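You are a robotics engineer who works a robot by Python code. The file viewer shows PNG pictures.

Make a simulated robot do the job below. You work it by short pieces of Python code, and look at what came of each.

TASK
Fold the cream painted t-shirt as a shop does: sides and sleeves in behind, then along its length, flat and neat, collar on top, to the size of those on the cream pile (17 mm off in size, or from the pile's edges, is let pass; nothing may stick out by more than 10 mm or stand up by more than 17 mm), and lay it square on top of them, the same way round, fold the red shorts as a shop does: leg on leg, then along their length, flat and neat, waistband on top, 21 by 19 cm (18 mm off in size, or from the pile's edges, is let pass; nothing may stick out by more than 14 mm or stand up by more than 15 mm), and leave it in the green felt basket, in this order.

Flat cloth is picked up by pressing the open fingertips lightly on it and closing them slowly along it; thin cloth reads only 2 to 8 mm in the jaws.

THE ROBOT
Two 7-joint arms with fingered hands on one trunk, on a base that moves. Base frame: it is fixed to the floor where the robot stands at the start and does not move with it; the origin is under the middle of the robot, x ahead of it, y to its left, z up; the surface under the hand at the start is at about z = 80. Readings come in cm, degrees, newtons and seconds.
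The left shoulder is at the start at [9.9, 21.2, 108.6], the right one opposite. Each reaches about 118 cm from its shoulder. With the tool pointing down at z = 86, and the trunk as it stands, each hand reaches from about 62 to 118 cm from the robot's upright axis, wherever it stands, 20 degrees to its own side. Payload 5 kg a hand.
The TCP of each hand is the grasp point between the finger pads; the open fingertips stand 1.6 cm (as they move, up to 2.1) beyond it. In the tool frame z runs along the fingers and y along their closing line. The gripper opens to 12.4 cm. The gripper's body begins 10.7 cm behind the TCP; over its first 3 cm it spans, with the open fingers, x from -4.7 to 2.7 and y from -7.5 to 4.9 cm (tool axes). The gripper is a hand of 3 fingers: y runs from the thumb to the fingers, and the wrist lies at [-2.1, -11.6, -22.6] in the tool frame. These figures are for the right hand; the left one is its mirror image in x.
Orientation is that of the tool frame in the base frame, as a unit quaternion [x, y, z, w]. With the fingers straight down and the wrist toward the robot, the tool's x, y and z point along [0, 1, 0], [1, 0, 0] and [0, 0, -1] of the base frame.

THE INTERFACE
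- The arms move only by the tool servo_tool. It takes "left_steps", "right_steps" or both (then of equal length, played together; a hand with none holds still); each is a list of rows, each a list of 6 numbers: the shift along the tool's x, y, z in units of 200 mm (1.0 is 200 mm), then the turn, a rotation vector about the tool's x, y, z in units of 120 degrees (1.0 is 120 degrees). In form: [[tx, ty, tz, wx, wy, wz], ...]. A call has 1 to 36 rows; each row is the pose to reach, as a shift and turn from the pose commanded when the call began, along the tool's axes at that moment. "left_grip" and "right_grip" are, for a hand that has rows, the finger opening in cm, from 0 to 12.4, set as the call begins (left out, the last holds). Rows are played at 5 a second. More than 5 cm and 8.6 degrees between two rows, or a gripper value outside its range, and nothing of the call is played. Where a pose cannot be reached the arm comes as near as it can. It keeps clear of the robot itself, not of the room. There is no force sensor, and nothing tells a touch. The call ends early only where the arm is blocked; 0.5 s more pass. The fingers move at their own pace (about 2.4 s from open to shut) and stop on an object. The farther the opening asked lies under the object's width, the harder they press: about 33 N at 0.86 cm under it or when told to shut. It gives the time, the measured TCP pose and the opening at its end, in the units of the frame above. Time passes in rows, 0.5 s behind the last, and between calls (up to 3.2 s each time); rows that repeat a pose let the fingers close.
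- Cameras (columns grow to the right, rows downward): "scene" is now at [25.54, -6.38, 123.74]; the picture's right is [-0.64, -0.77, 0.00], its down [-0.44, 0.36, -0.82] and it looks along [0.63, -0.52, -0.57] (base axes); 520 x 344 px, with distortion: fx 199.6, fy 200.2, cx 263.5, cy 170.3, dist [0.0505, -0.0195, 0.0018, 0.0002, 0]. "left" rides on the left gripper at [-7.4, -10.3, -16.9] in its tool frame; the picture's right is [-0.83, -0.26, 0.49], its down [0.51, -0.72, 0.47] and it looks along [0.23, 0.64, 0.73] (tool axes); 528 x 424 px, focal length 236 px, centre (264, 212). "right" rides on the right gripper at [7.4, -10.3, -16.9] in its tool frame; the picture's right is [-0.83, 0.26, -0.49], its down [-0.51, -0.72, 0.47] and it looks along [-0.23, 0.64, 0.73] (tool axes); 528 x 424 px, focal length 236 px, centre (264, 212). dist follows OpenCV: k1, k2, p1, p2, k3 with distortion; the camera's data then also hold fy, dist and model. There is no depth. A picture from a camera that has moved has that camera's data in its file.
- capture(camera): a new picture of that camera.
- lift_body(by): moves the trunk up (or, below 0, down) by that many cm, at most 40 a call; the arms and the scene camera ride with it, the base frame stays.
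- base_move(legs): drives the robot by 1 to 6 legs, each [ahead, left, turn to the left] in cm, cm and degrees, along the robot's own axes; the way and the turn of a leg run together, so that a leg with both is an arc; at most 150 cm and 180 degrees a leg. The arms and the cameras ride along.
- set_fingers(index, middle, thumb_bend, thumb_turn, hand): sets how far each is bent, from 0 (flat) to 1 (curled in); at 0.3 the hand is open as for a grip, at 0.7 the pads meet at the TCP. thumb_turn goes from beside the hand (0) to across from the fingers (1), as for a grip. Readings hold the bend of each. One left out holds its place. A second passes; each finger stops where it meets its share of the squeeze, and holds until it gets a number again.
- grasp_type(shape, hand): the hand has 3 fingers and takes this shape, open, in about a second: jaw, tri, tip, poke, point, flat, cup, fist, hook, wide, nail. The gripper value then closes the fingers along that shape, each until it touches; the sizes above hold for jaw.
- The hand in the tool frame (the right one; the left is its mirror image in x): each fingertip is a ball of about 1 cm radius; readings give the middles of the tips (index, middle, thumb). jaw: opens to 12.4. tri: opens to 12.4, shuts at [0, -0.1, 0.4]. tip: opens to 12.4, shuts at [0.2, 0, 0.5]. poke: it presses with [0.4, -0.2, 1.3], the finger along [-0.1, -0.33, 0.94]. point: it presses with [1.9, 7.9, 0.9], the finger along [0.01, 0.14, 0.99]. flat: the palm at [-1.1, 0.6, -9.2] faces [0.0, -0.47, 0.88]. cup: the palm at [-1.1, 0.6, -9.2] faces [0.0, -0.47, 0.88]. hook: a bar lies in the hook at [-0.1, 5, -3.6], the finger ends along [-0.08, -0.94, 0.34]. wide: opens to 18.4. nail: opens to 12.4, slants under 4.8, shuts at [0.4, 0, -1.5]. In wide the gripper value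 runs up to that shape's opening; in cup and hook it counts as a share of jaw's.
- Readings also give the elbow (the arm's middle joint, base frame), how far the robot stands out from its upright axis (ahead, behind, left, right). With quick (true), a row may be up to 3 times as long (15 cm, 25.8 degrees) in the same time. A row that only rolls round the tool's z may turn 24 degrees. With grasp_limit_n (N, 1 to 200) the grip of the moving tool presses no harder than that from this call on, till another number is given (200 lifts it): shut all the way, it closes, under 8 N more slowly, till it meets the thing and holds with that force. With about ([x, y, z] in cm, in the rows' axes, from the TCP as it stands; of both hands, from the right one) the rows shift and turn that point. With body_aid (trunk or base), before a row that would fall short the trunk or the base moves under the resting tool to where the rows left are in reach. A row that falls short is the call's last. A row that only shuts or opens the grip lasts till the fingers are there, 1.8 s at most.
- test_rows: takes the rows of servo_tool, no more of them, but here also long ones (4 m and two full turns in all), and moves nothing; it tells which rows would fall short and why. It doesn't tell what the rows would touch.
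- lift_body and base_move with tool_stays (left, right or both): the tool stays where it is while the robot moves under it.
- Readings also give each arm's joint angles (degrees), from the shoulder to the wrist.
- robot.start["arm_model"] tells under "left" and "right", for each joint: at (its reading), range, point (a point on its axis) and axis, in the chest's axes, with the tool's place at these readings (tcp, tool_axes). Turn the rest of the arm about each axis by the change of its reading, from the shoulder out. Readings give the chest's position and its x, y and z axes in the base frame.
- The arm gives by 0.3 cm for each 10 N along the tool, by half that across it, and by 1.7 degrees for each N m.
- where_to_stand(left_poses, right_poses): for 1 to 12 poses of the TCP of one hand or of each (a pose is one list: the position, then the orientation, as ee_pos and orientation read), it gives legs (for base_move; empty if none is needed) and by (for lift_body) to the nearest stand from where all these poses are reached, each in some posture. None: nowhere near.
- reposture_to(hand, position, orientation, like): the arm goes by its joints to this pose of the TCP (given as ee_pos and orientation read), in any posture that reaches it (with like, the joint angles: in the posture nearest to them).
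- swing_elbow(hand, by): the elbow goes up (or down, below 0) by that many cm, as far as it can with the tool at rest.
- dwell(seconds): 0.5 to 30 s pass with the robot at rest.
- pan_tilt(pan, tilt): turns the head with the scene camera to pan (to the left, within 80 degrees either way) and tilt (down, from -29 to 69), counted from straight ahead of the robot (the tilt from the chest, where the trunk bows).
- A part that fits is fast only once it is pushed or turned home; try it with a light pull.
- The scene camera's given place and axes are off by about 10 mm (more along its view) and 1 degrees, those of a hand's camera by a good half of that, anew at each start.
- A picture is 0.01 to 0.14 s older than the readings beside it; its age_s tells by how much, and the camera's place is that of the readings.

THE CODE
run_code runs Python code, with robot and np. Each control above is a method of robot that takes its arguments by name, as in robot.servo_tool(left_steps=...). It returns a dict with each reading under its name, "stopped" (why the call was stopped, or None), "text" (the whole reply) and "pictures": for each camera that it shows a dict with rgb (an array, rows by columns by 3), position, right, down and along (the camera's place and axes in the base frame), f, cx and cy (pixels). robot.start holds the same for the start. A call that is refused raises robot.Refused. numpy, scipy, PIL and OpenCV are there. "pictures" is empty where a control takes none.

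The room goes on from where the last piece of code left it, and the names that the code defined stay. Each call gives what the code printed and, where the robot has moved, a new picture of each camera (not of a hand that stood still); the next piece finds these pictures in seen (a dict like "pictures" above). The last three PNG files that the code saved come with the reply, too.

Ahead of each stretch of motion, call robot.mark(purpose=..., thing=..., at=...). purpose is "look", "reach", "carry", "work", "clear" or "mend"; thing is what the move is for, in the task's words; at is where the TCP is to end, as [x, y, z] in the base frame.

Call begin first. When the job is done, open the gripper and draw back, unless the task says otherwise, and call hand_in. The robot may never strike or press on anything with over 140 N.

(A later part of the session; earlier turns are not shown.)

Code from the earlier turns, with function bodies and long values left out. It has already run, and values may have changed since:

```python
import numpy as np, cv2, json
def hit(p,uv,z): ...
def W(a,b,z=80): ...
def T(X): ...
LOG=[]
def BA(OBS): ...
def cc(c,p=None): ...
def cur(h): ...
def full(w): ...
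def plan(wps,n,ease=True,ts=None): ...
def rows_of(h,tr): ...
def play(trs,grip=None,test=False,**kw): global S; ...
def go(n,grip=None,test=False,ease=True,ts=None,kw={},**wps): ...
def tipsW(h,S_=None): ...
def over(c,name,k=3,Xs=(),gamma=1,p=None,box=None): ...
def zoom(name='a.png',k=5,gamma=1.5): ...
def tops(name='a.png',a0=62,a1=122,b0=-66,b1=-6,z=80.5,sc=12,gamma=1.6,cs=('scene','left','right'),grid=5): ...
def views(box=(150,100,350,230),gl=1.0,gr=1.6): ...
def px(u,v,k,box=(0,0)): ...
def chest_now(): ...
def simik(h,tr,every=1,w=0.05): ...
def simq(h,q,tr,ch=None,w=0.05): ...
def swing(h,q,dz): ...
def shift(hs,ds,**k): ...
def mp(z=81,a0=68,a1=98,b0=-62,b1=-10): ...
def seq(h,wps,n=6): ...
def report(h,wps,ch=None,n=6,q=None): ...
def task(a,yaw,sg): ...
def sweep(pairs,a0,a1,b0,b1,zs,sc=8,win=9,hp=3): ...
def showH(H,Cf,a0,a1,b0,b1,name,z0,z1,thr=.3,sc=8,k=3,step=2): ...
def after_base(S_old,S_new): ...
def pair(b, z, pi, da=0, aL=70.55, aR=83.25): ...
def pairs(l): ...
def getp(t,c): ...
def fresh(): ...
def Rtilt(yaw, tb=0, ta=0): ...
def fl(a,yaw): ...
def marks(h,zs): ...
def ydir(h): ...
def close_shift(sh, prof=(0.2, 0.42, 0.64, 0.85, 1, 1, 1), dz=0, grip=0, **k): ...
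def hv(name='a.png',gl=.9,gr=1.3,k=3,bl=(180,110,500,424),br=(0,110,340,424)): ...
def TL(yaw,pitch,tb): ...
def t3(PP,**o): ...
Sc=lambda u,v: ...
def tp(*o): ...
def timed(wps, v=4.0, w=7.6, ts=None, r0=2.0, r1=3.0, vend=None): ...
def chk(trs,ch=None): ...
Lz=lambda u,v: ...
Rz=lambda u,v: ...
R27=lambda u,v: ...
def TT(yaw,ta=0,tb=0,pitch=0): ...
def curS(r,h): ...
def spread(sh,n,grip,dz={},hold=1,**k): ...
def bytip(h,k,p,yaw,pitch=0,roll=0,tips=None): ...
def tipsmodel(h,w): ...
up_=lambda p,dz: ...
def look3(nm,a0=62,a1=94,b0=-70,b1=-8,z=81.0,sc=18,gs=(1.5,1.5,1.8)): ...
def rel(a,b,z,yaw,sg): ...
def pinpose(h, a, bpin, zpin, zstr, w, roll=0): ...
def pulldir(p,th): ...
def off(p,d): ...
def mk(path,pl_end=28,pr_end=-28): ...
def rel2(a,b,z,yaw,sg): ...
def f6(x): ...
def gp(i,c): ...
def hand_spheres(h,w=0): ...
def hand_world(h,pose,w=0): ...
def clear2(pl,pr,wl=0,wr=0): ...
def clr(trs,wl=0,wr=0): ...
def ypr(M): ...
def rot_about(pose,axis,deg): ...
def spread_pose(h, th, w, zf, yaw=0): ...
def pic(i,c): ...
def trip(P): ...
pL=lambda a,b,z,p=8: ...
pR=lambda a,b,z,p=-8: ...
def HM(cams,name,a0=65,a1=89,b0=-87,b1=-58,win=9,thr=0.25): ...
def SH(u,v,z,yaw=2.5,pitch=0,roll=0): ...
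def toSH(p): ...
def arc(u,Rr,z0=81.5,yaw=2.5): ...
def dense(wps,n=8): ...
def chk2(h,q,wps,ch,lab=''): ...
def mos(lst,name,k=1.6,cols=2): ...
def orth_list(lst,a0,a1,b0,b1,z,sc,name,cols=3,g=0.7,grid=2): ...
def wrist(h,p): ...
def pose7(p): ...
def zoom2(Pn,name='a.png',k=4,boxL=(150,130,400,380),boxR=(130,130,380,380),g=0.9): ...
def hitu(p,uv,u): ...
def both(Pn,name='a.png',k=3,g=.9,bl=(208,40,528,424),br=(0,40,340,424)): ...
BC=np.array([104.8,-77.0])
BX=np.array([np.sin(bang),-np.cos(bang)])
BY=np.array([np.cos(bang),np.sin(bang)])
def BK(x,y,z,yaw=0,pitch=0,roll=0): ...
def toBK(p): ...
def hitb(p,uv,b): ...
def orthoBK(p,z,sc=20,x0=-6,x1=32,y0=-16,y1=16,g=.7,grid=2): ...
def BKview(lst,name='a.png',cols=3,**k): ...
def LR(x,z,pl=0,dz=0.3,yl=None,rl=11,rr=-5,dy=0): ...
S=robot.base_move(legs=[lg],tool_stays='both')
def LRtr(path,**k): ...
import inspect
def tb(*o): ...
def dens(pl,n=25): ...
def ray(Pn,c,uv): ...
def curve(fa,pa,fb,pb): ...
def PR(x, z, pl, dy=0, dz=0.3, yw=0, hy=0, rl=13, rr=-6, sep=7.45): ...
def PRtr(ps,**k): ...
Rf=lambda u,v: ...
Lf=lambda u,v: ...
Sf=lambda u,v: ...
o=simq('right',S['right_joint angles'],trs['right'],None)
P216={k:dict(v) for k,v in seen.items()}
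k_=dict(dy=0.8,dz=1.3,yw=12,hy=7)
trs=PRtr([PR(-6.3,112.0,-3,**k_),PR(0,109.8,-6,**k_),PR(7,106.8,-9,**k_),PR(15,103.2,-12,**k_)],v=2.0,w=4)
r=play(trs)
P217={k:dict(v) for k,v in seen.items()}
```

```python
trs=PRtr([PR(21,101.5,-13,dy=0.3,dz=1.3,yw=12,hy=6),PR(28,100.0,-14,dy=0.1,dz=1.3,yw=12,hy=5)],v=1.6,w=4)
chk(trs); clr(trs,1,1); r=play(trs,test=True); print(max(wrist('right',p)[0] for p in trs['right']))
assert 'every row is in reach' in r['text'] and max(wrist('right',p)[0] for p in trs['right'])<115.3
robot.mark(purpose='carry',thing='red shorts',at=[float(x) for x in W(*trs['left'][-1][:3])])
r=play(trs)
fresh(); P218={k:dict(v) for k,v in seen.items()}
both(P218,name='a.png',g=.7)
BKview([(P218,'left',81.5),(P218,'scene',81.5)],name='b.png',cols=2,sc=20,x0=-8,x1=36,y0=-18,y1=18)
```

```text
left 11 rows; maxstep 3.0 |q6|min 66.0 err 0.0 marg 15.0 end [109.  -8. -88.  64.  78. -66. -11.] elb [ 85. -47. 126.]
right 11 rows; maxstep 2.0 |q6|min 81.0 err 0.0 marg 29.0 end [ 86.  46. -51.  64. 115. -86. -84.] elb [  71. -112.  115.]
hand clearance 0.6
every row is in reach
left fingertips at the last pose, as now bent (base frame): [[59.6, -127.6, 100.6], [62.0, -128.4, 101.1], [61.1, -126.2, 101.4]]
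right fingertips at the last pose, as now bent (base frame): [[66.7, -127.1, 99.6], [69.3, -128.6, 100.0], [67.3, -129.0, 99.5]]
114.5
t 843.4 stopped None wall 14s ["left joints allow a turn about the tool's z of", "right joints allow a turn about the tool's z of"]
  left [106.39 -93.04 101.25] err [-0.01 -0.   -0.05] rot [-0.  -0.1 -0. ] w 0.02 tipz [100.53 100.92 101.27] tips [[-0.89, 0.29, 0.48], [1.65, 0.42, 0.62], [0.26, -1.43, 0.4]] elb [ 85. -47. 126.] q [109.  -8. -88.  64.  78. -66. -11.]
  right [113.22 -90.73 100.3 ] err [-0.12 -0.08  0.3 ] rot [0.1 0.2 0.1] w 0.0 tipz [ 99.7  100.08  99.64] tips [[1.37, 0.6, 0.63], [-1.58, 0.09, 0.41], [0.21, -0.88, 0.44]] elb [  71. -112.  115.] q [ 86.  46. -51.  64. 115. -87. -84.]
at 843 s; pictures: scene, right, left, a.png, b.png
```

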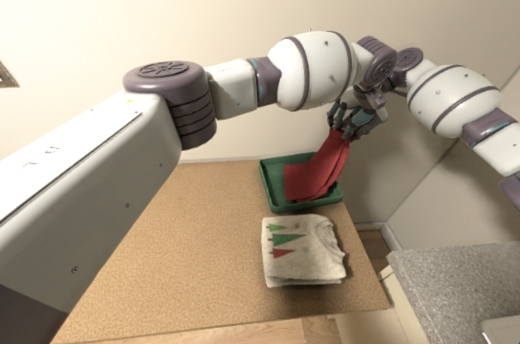

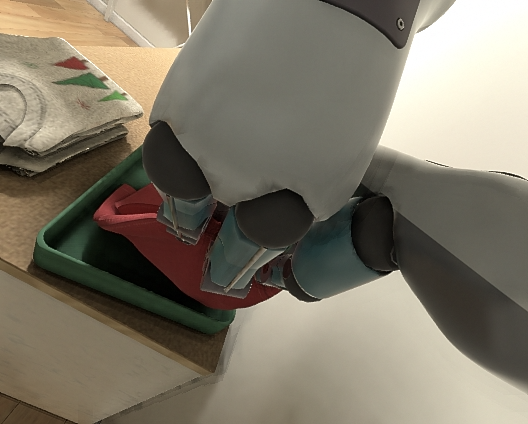

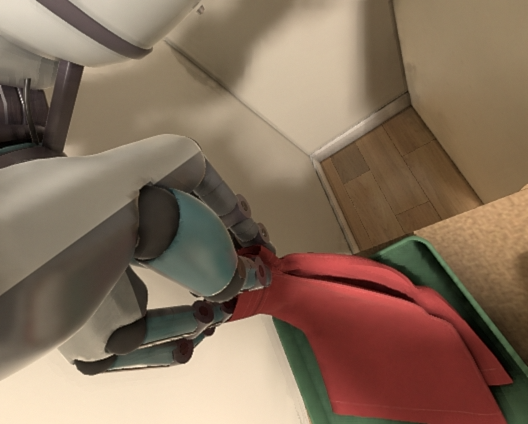

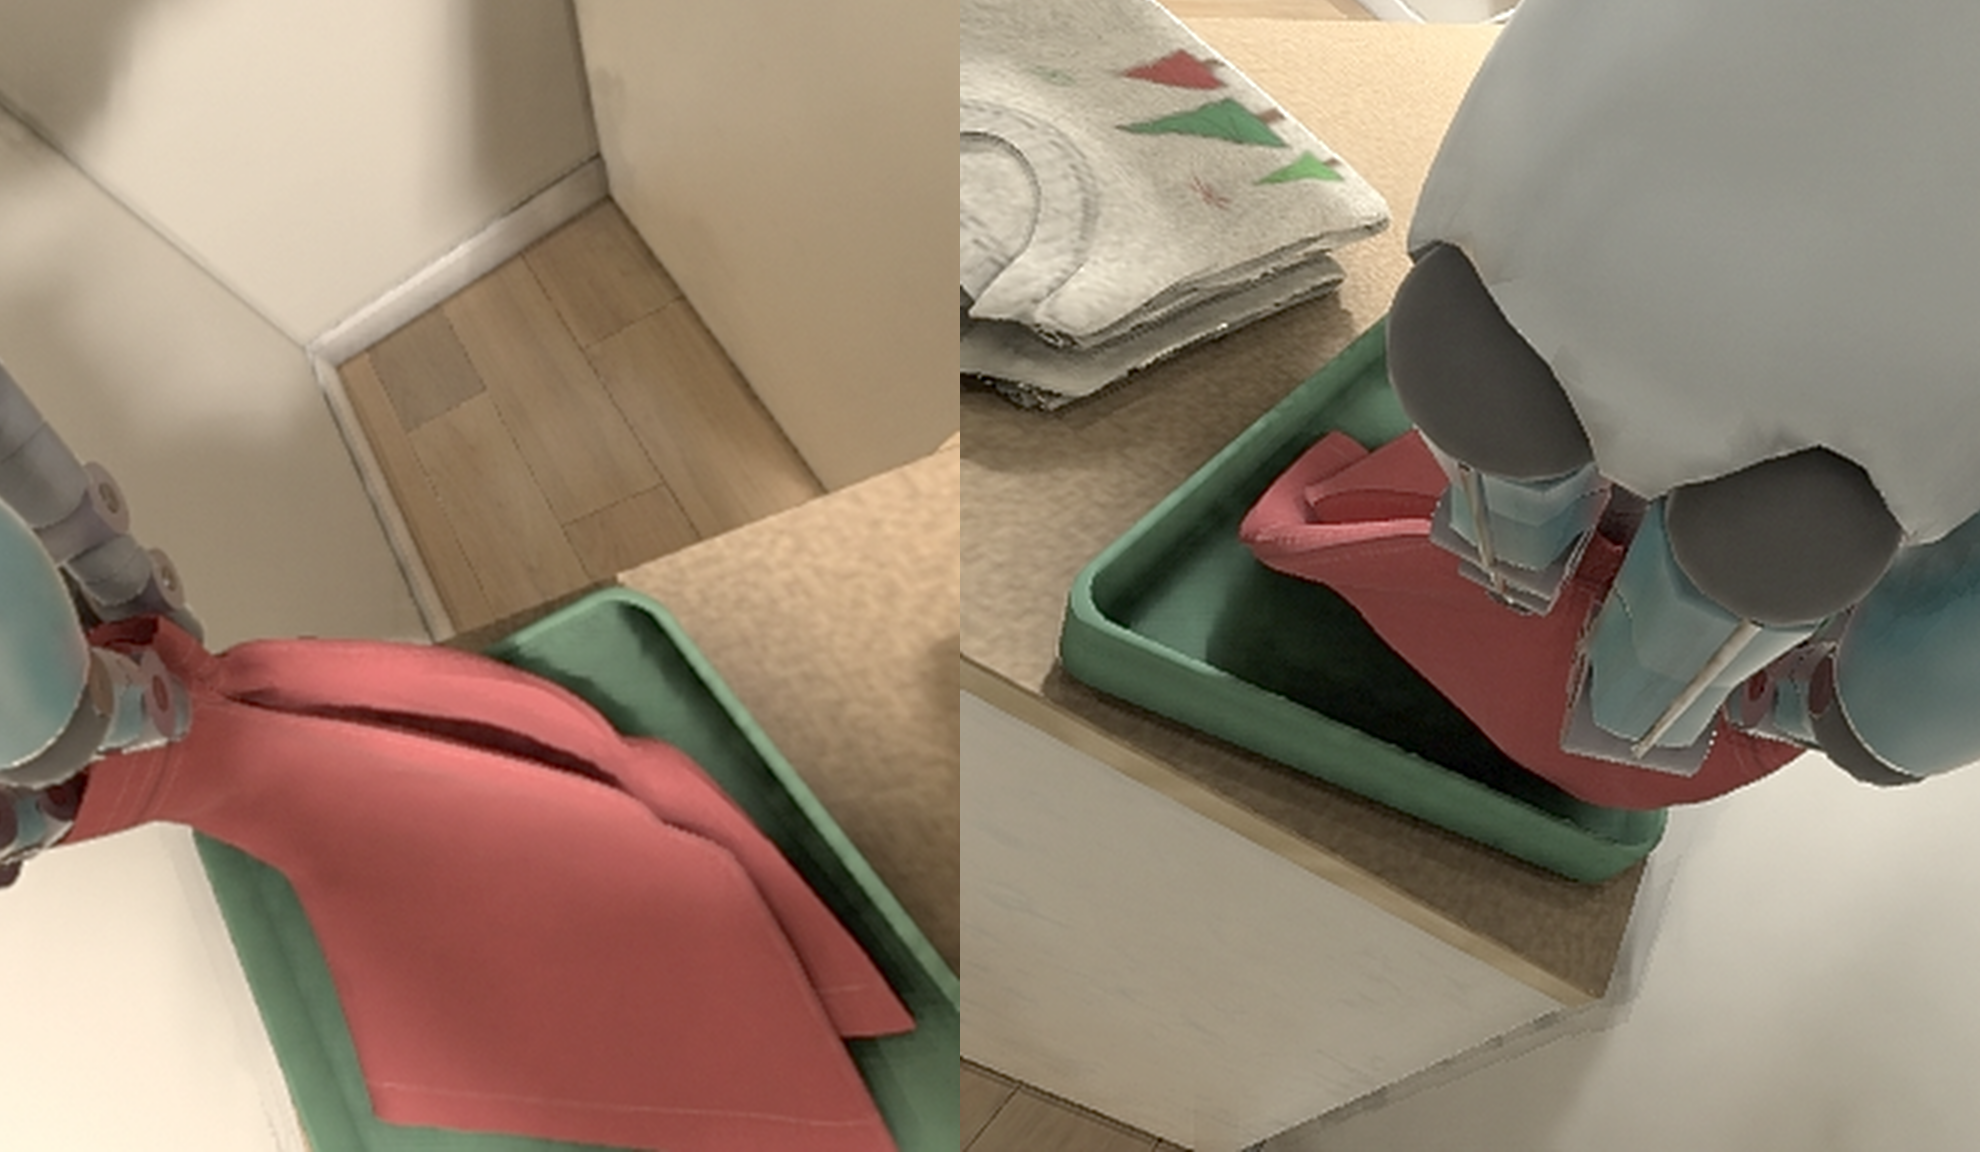

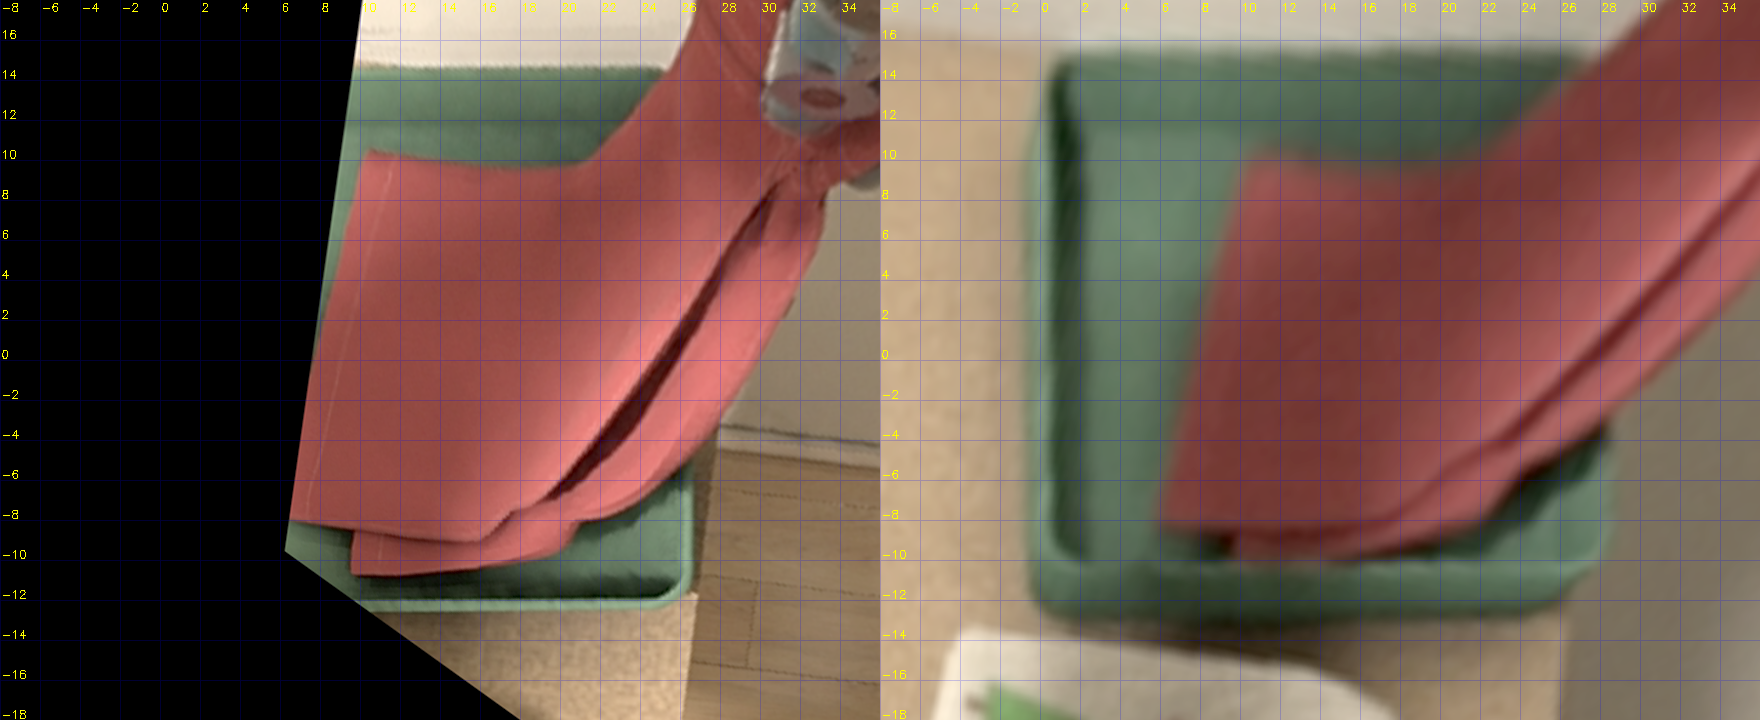

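```python
path=[PR(22,99.2,-3,dy=0,dz=1.1,yw=6,hy=3),PR(15.5,94.8,10,dy=-0.1,dz=0.8,yw=-2,hy=0),PR(10.3,88.8,20,dy=-0.2,dz=0.4,yw=-6,hy=0)]
trs=PRtr(path,v=1.8,w=4.5)
chk(trs); clr(trs,1,1); r=play(trs,test=True); print(max(wrist('right',p)[0] for p in trs['right']))
for pl in (20,25,30,35):
    t2=PRtr(path+[PR(7.3,83.9,pl,dy=-0.2,dz=0.2,yw=-7,hy=0)],v=1.8,w=4.5); print(pl); chk(t2); print(clear2(t2['left'][-1],t2['right'][-1],1,1),clear2(t2['left'][-1],t2['right'][-1],3,3))
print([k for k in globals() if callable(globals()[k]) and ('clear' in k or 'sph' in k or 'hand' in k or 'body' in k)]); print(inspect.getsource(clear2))
```

```text
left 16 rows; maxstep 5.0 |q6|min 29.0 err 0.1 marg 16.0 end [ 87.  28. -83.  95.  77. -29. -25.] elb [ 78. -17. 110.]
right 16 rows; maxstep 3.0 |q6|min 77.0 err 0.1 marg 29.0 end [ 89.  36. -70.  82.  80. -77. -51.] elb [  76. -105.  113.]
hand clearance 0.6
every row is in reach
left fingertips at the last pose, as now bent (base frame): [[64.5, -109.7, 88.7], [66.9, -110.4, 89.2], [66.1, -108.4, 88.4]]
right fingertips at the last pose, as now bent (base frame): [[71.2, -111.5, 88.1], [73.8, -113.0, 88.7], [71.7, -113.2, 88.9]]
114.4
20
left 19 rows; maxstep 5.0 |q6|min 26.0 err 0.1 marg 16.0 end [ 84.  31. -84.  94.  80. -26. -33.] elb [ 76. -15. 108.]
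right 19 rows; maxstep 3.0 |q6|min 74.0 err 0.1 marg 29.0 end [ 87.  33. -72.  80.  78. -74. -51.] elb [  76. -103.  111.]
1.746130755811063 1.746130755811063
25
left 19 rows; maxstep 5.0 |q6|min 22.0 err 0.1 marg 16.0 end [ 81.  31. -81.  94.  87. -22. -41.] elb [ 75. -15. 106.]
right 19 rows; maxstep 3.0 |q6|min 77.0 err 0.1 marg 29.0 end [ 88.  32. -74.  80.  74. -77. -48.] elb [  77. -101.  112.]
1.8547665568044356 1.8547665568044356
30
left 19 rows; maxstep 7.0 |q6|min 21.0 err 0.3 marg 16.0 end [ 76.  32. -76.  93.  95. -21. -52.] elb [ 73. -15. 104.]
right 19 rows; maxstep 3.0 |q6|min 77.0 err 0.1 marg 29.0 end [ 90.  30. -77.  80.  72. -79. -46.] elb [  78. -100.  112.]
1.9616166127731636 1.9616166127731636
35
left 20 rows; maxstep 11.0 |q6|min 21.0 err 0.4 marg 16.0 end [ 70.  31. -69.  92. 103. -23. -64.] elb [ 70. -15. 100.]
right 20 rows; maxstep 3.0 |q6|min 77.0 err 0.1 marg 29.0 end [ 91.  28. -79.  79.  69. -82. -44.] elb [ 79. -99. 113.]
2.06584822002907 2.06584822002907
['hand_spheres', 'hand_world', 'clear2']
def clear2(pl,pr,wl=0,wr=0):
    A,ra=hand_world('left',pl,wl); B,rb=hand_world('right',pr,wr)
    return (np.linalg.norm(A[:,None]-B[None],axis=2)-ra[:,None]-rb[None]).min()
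at 843 s; pictures: scene
```

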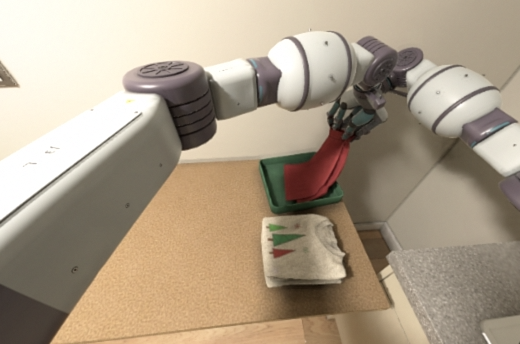

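```python
robot.mark(purpose='work',thing='red shorts',at=[float(x) for x in W(*trs['left'][-1][:3])])
r=play(trs)
fresh(); P219={k:dict(v) for k,v in seen.items()}
both(P219,name='a.png',g=.7)
BKview([(P219,'left',83),(P219,'right',83),(P219,'scene',83)],name='b.png',cols=3,sc=17,x0=-4,x1=32,y0=-16,y1=16)
over('scene','c.png',k=12,gamma=.7,p=P219['scene'],box=(250,120,355,220))
```

```text
t 847.1 stopped None wall 20s ["left joints allow a turn about the tool's z of", "right joints allow a turn about the tool's z of"]
  left [103.68 -74.2   89.22] err [-0.02  0.17  0.02] rot [ 0.1 -0.3  0.1] w 0.02 tipz [88.64 89.14 88.42] tips [[-1.0, 0.36, 0.54], [1.65, 0.42, 0.62], [0.26, -1.43, 0.4]] elb [ 78. -17. 111.] q [ 88.  28. -83.  95.  78. -29. -26.]
  right [111.1  -74.16  88.92] err [-0.04  0.08  0.12] rot [-0.   0.2  0.1] w 0.0 tipz [87.99 88.66 88.79] tips [[1.37, 0.6, 0.63], [-1.58, 0.09, 0.41], [0.21, -0.88, 0.44]] elb [  76. -105.  114.] q [ 90.  36. -71.  82.  81. -77. -51.]
at 847 s; pictures: scene, right, left, a.png, b.png, c.png
```

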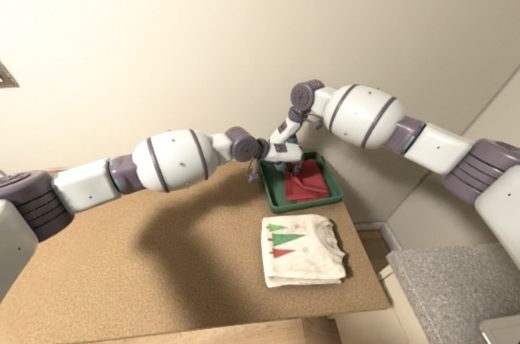

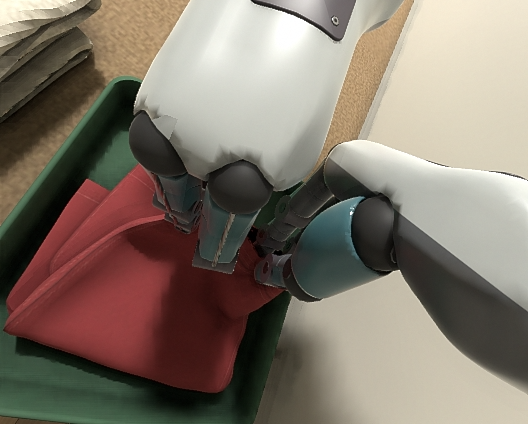

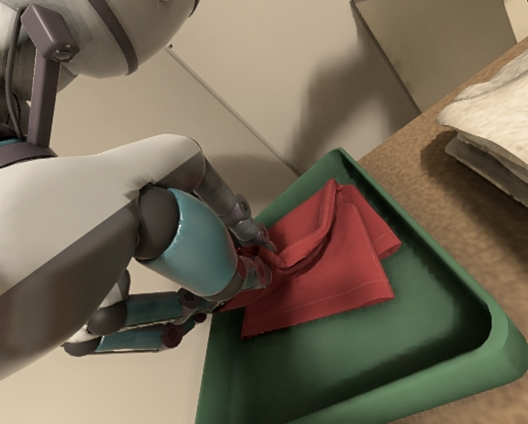

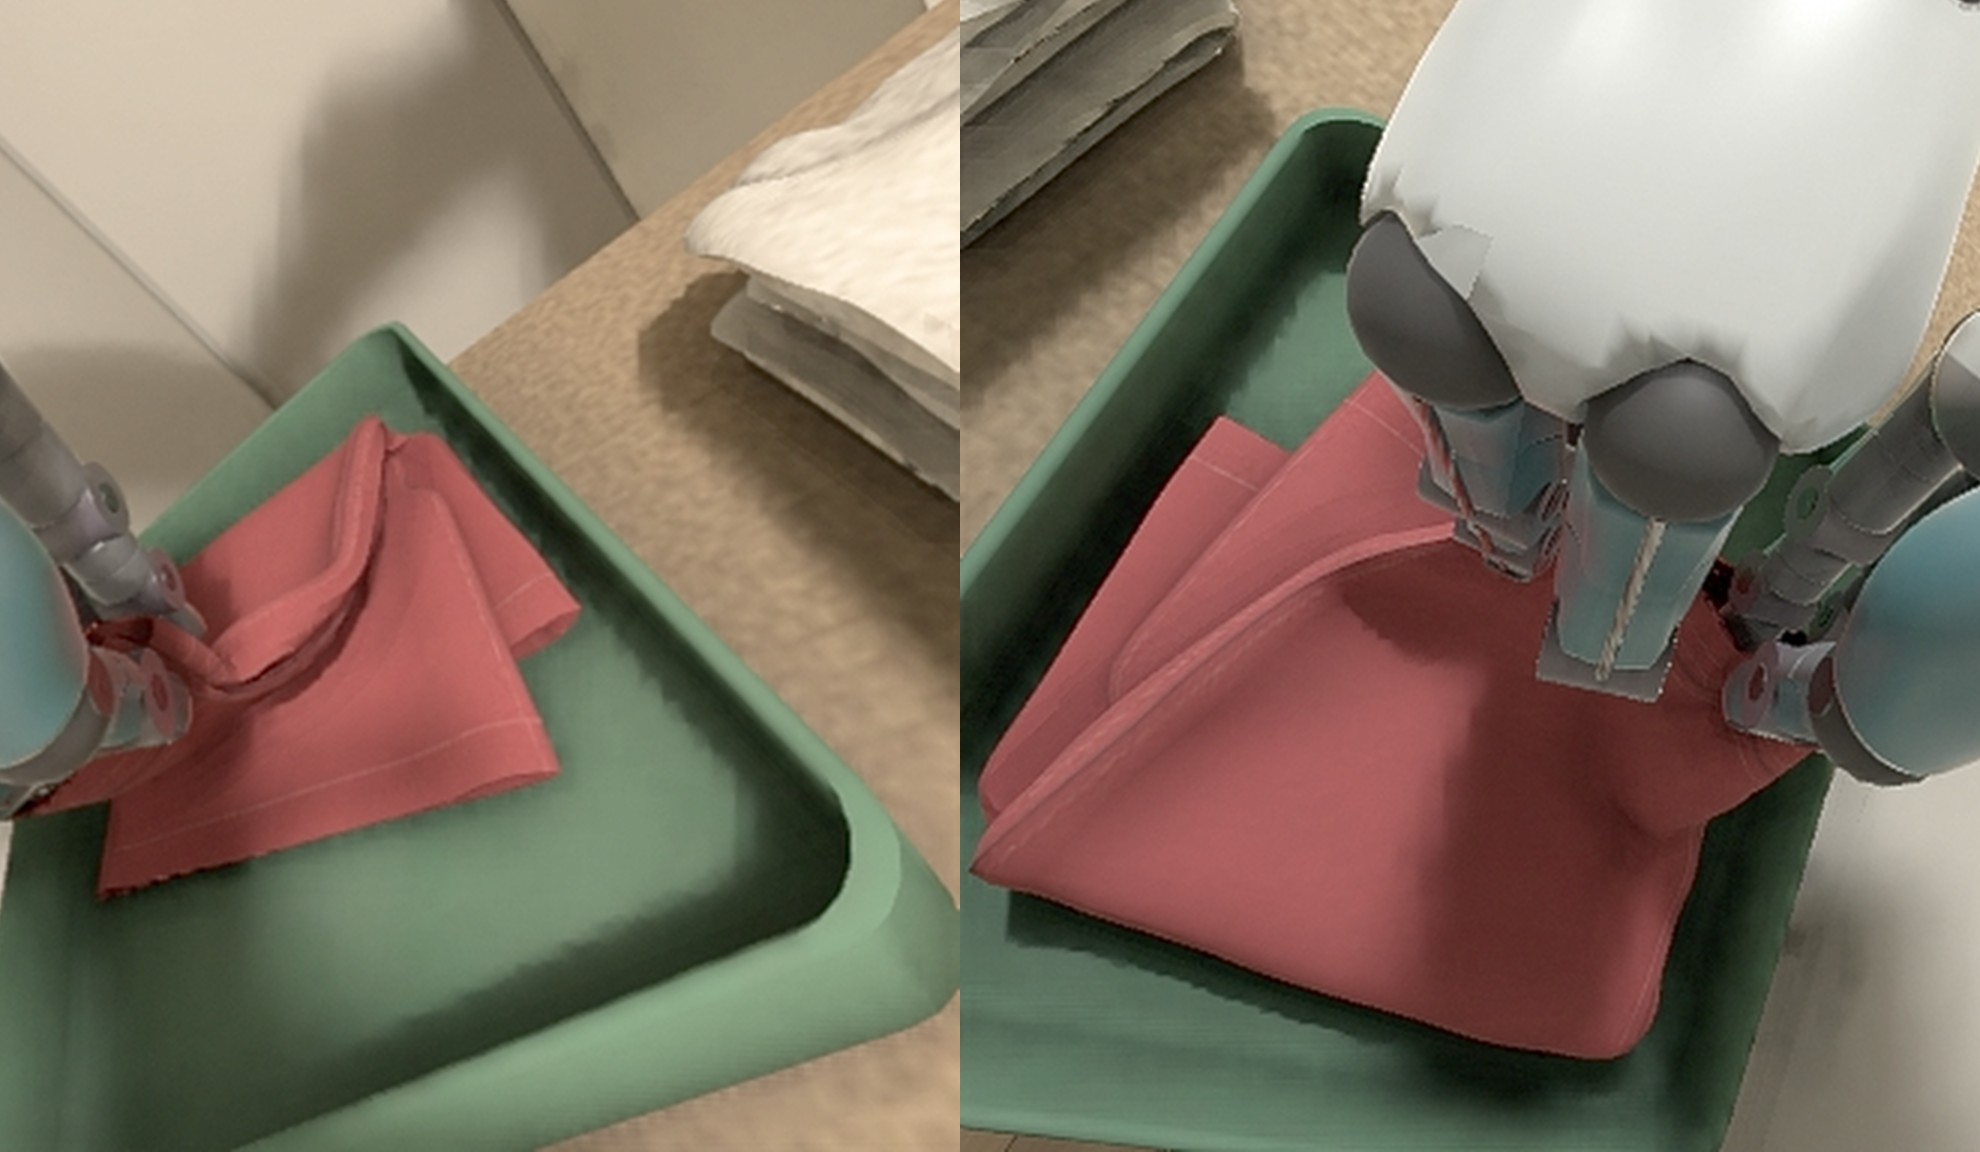

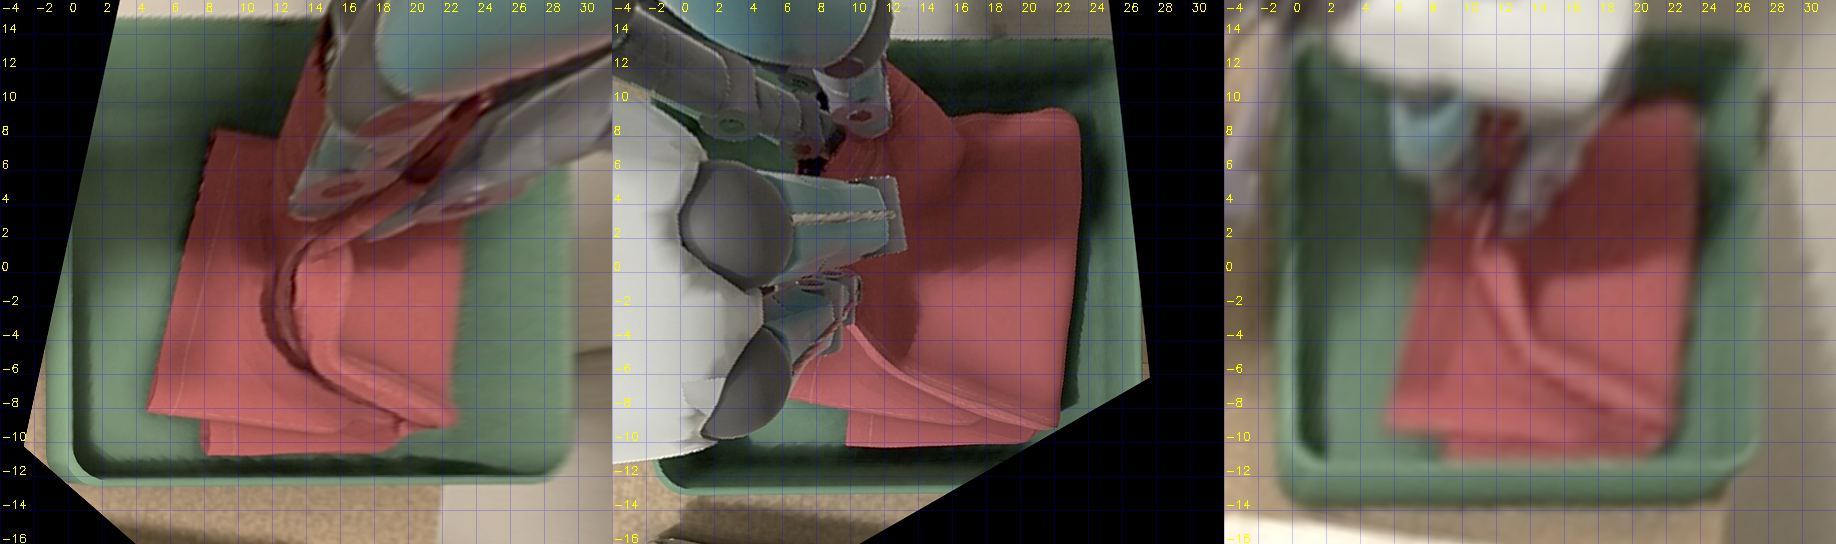

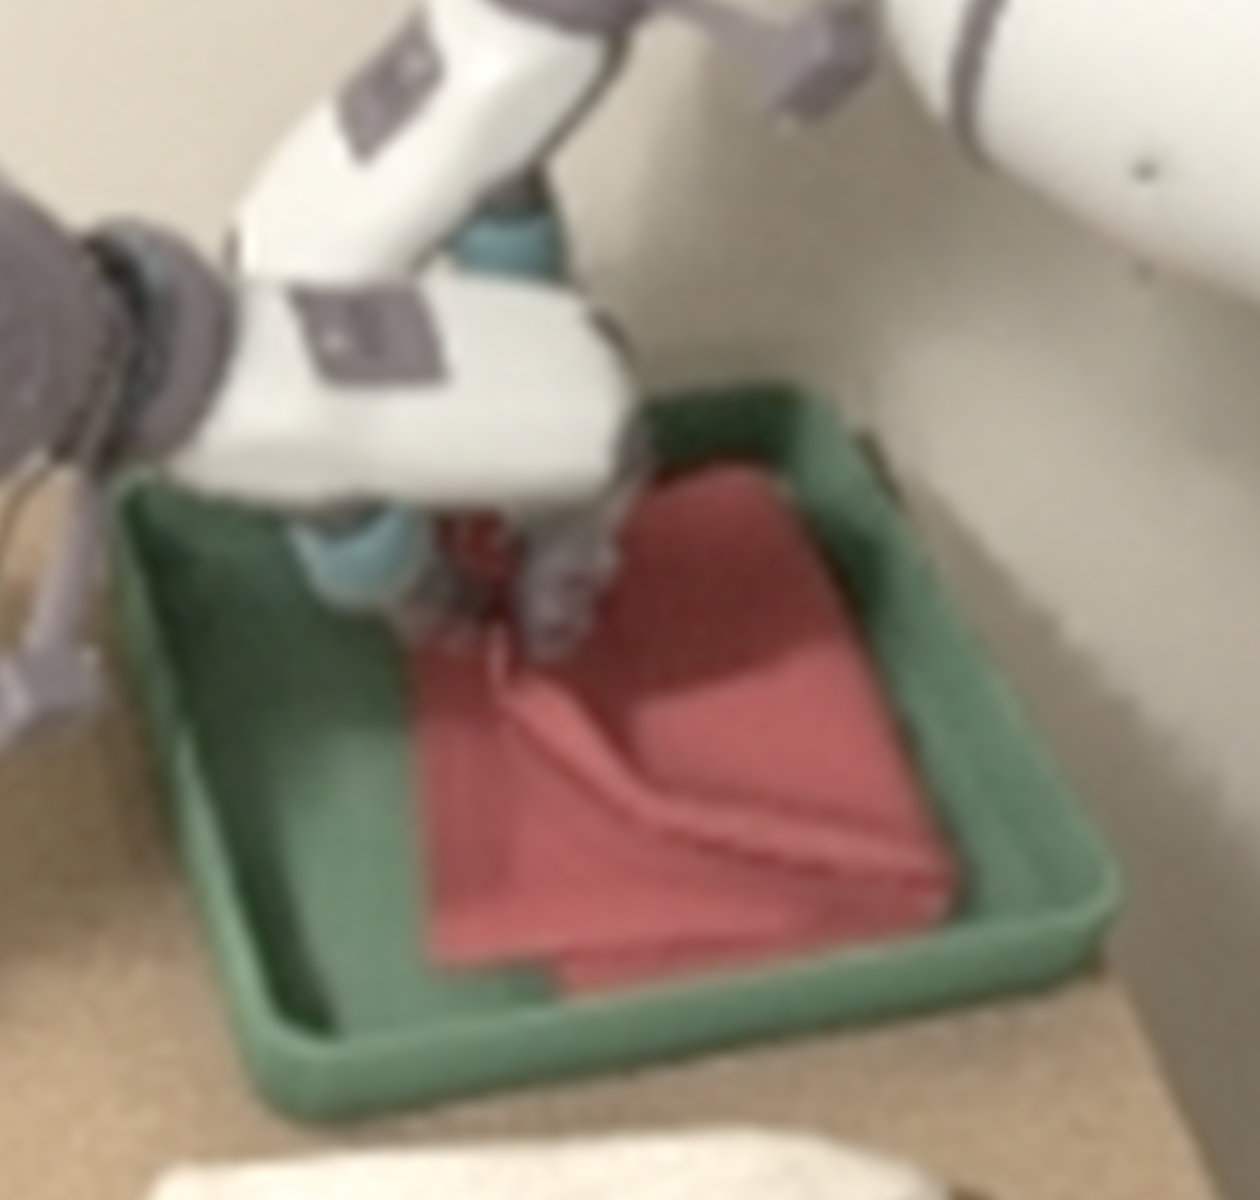

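```python
Lf=lambda u,v:(P219,'left',px(u,v,3,(208,40))); Rf=lambda u,v:(P219,'right',px(u-960,v,3,(0,40))); Sf=lambda u,v:(P219,'scene',px(u,v,12,(250,120)))
print('nose outer tip',tb(Lf(375,418),Rf(972,870),Sf(958,870)))
print('nose inner',tb(Rf(1632,1050),Sf(765,468)))
print('bot outer corner',tb(Lf(580,607),Rf(1222,417)))
print('top outer corner',tb(Lf(560,770),Sf(435,963)))
print('bot step',tb(Lf(435,435),Rf(980,785)))
print('top step',tb(Lf(435,492),Rf(1115,660)))
for z in (80.7,81,81.5,82): print(z,'top inner',toBK(T(hit(cc('left',P219['left']),Lf(100,893)[2],z))),'top outer',toBK(T(hit(cc('left',P219['left']),Lf(560,770)[2],z))))
for c in ('left','right','scene'): print(c,toBK(T(np.array(cc(c,P219[c])['position']))))
print(toBK(cur('left')),toBK(cur('right')))
over('right','a.png',k=5,gamma=.6,p=P219['right'],box=(0,150,320,424))
over('left','b.png',k=7,gamma=.6,p=P219['left'],box=(200,160,420,350))
```

```text
nose outer tip ([22.29, -9.04, 83.07], [[-0.2, -0.5], [-1.6, 2.5], [-0.5, 0.2]])
nose inner ([22.96, 8.82, 83.85], [[-1.6, 2.3], [-0.5, -0.0]])
bot outer corner ([9.51, -10.62, 81.38], [[-0.4, 0.6], [-0.7, -0.1]])
top outer corner ([6.1, -7.68, 80.79], [[-1.5, -0.8], [-0.2, 0.3]])
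bot step ([20.83, -10.38, 81.34], [[-0.1, 0.3], [-0.6, 0.0]])
top step ([16.91, -9.22, 82.02], [[-0.0, 0.1], [-0.1, -0.0]])
80.7 top inner [10.65 11.07 80.7 ] top outer [ 6.04 -7.72 80.7 ]
81 top inner [10.39 10.7  81.  ] top outer [ 5.85 -7.79 81.  ]
81.5 top inner [ 9.96 10.1  81.5 ] top outer [ 5.55 -7.89 81.5 ]
82 top inner [ 9.53  9.49 82.  ] top outer [ 5.24 -7.99 82.  ]
left [ -5.55 -11.64  99.47]
right [ 13.72  -3.3  107.76]
scene [-11.96 -48.69 142.84]
[ 9.91 -0.78 89.2 ] [10.69  6.63 88.8 ]
at 847 s; pictures: a.png, b.png
```

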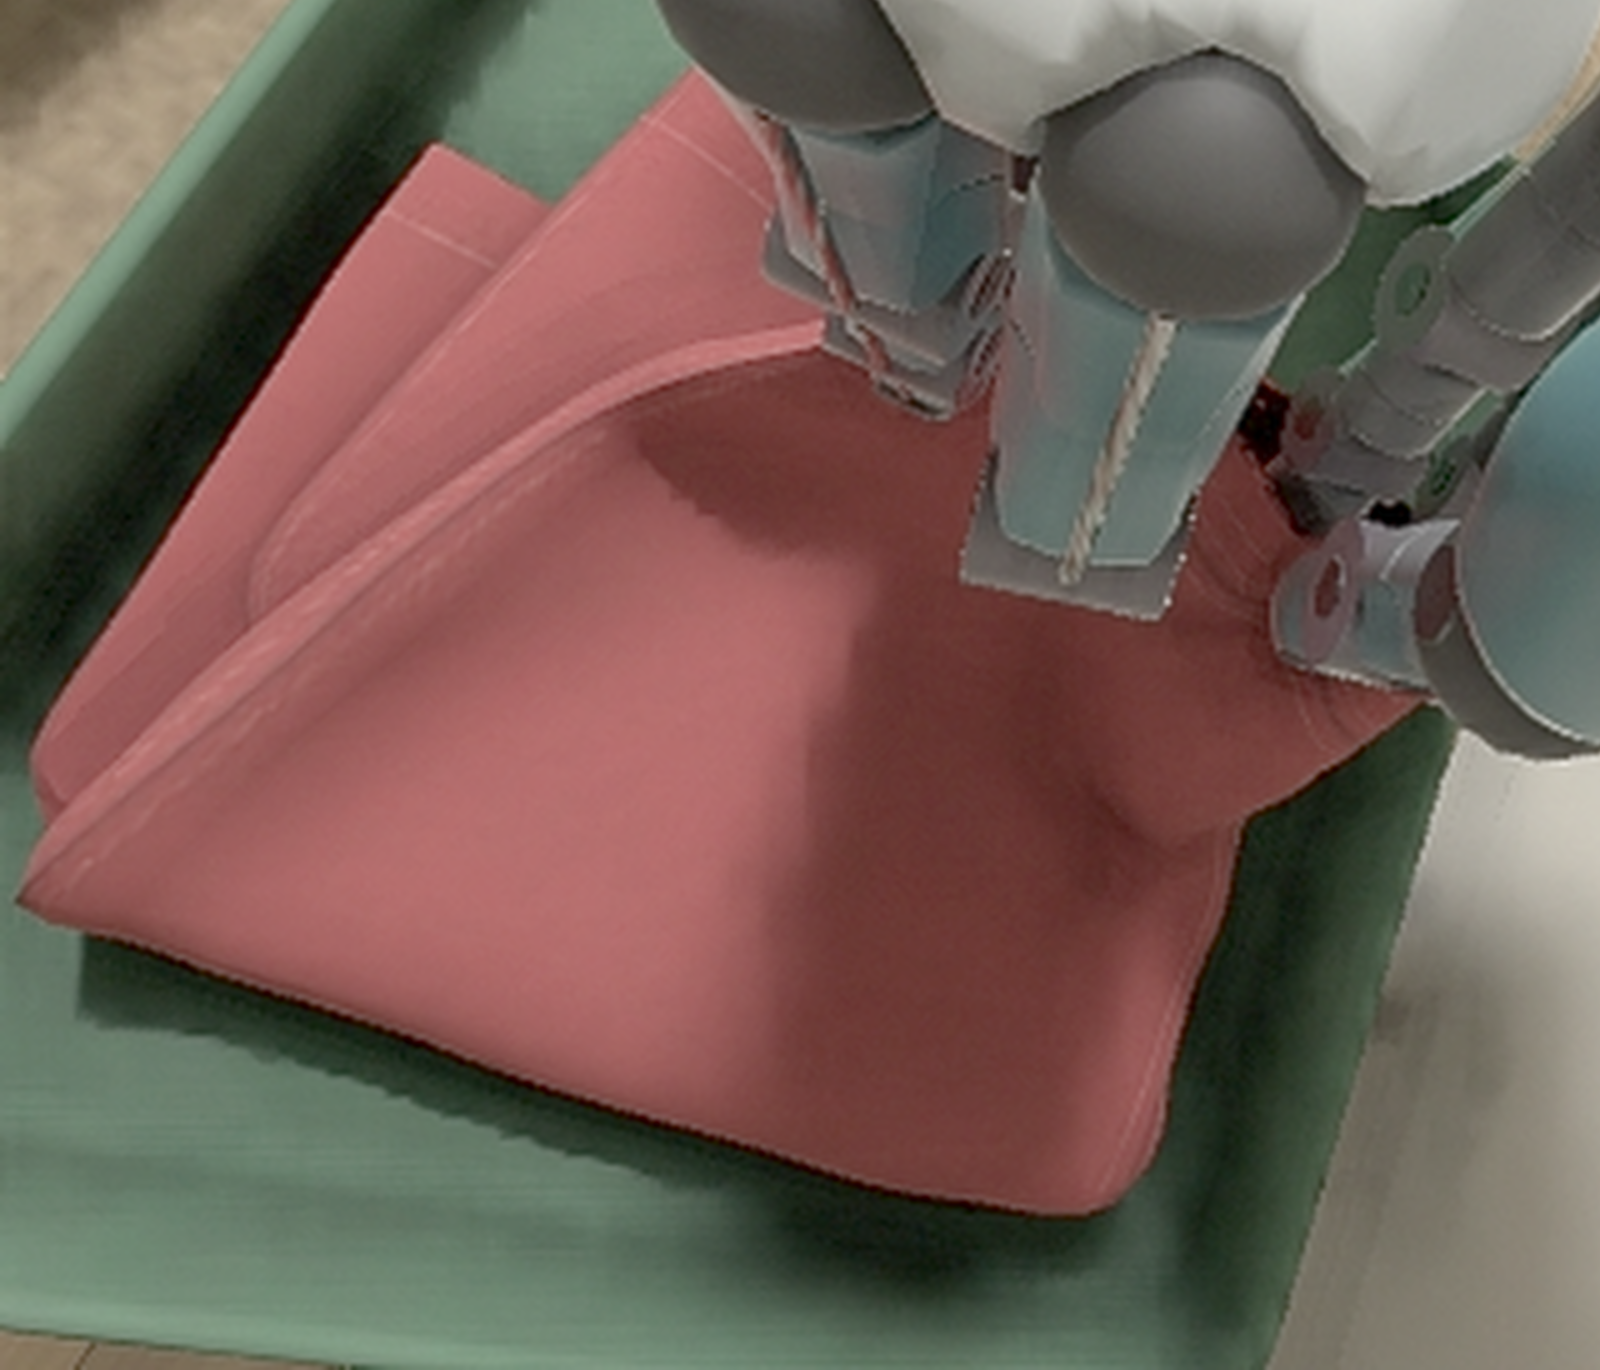

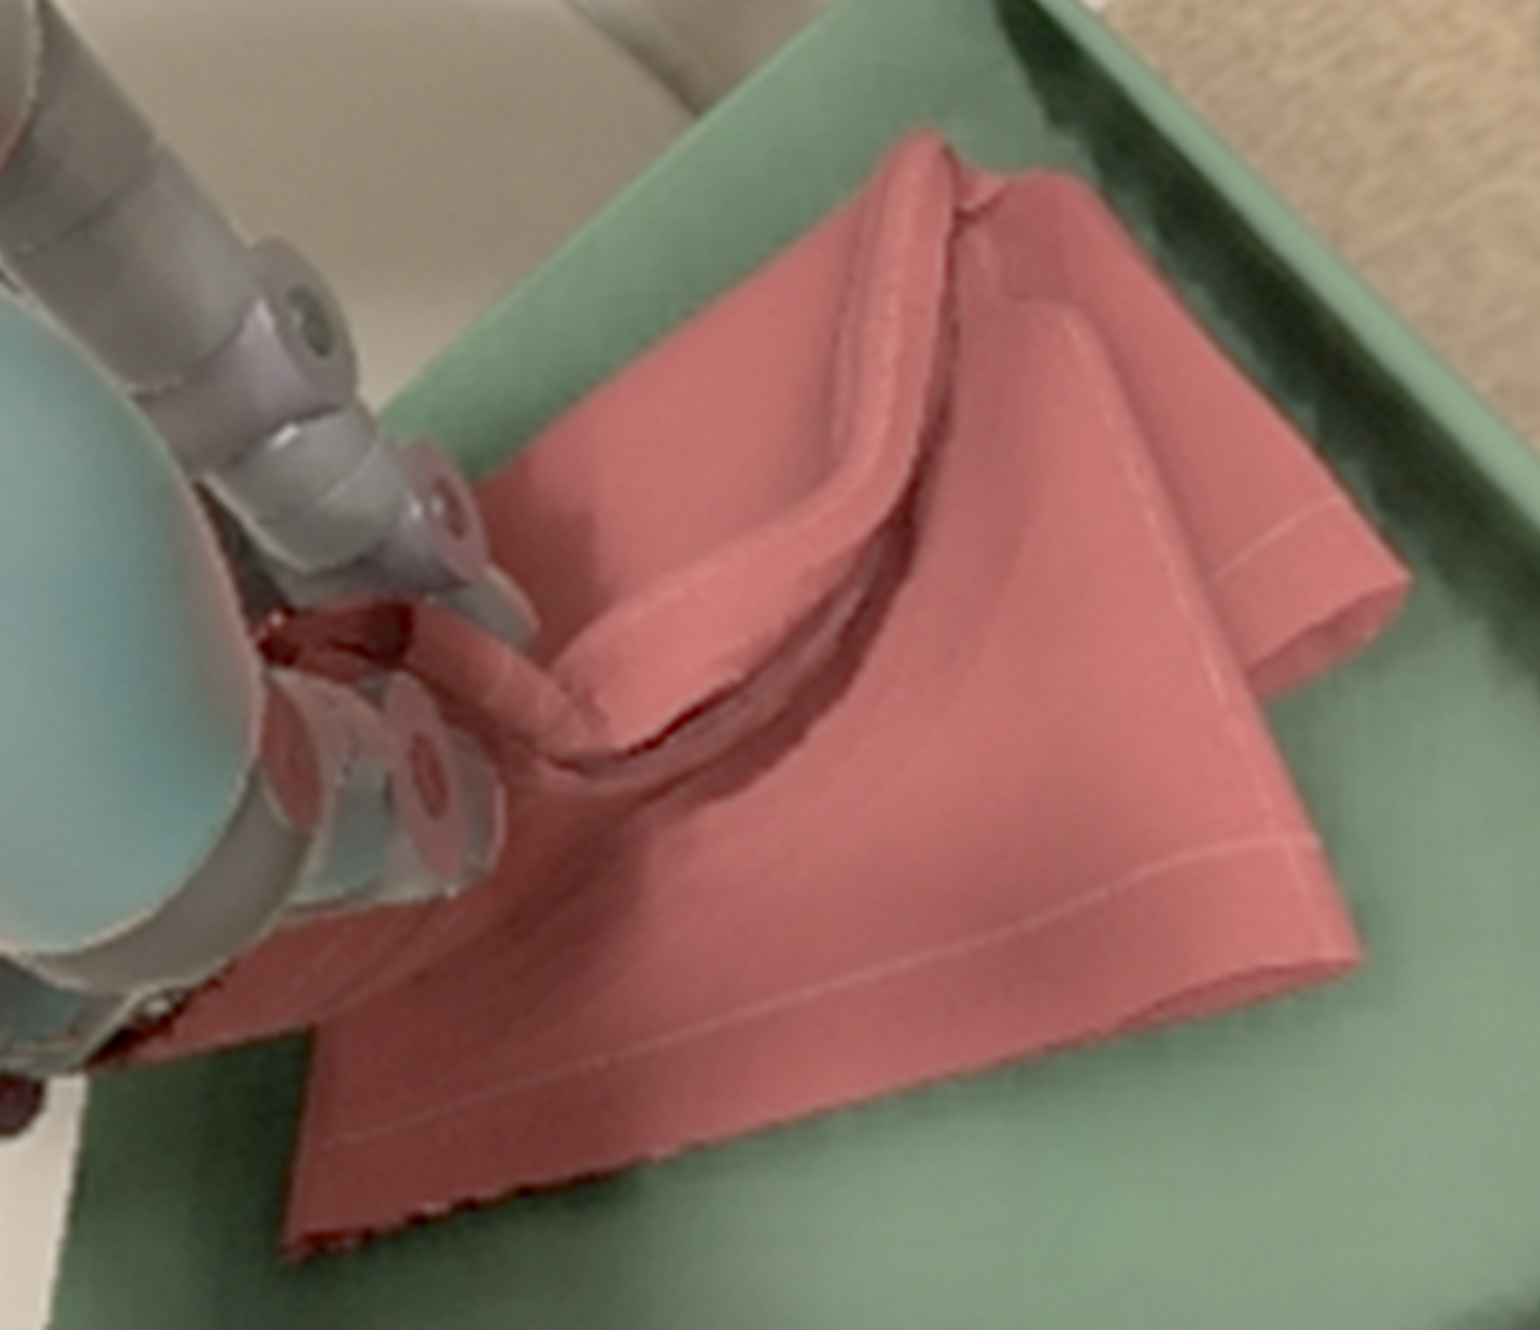

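```python
def wallclr(h,pose,w):
    A,ra=hand_world(h,pose,w)
    return A,ra
A,ra=hand_world('left',cur('left'),0); print(A[:3],ra[:3],len(A))
```

```text
[[103.10538087 -75.61613107  88.90453884]
 [102.86222659 -75.66993364  90.0553565 ]
 [102.61907231 -75.72373622  91.20617416]] [1.   1.03 1.06] 69
at 847 s; pictures: none, as the robot has not moved
```

```python
def wallclr(h,pose,w):
    A,ra=hand_world(h,pose,w); d=A[:,:2]-BC; x=d@BX+12.65; y=d@BY; z=A[:,2]
    # rounded-rectangle wall, mid line half sizes 13.1 x 12.15, corner radius 2.6
    qx=np.abs(x-12.75)-(13.1-2.6); qy=np.abs(y)-(12.15-2.6)
    sd=np.hypot(np.maximum(qx,0),np.maximum(qy,0))+np.minimum(np.maximum(qx,qy),0)-2.6
    dd=np.hypot(np.maximum(np.abs(sd)-.25,0),np.maximum(z-84.7,0))-ra
    return round(float(dd.min()),2)
for pl in (20,25,30):
    for x in (6.8,6.0):
        l,r_=PR(x,83.7,pl,dy=-0.2,dz=0.0,yw=-4,hy=0)
        print(pl,x,[(wallclr('left',l,w),wallclr('right',r_,w)) for w in (0,3,5)],clear2(l,r_,3,3).round(2))
print(S['left_fingertips'],S['right_fingertips'])
for l in LOG[-22:-9]: print(l['t'],T(np.array(l['left_ee_pos'])).round(1),T(np.array(l['right_ee_pos'])).round(1),l['left_gripper_width'],l['right_gripper_width'])
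```

```text
20 6.8 [(0.88, 2.37), (0.88, 2.2), (-0.05, 1.22)] 1.73
20 6.0 [(0.3, 1.81), (0.3, 1.52), (-0.48, 0.58)] 1.73
25 6.8 [(0.49, 1.87), (0.49, 1.86), (-0.5, 0.87)] 1.85
25 6.0 [(-0.14, 1.36), (-0.14, 1.15), (-0.96, 0.16)] 1.85
30 6.8 [(0.01, 1.39), (0.01, 1.39), (-0.81, 0.43)] 1.96
30 6.0 [(-0.55, 0.86), (-0.55, 0.81), (-1.47, -0.17)] 1.96
[[-1.0, 0.36, 0.54], [1.65, 0.42, 0.62], [0.26, -1.43, 0.4]] [[1.37, 0.6, 0.63], [-1.58, 0.09, 0.41], [0.21, -0.88, 0.44]]
765.0 [77.3 24.8 81.9] [85.9 24.7 81.8] 3.9 4.24
767.1 [77.1 23.9 82.2] [85.7 23.7 81.9] 0.0 0.0
770.3 [77.3 21.  87.3] [85.8 20.7 87.2] 0.0 0.0
773.1 [76.8 30.9 83.2] [85.6 30.5 82.9] 0.0 0.0
775.0 [76.5 36.7 82.9] [85.4 36.4 82.8] 0.0 0.0
776.4 [76.7 34.7 82.6] [85.3 34.7 82.5] 0.0 0.0
778.6 [77.3 35.5 82.6] [85.3 34.7 82.5] 8.56 0.0
782.0 [77.8 28.2 86.8] [85.5 33.2 84.3] 11.06 0.0
785.1 [78.1 32.5 84.2] [85.5 33.2 84.3] 2.52 0.0
787.5 [78.1 32.5 84.2] [85.5 33.2 84.3] 0.02 0.0
789.7 [78.2 26.5 93.5] [86.  26.8 93.4] 0.02 0.0
793.7 [ 84.1  -4.8 120. ] [ 91.6  -4.1 119.9] 0.02 0.0
813.8 [104.6 -79.3 104.5] [111.9 -78.3 104.4] 0.02 0.0
at 847 s; pictures: none, as the robot has not moved
```

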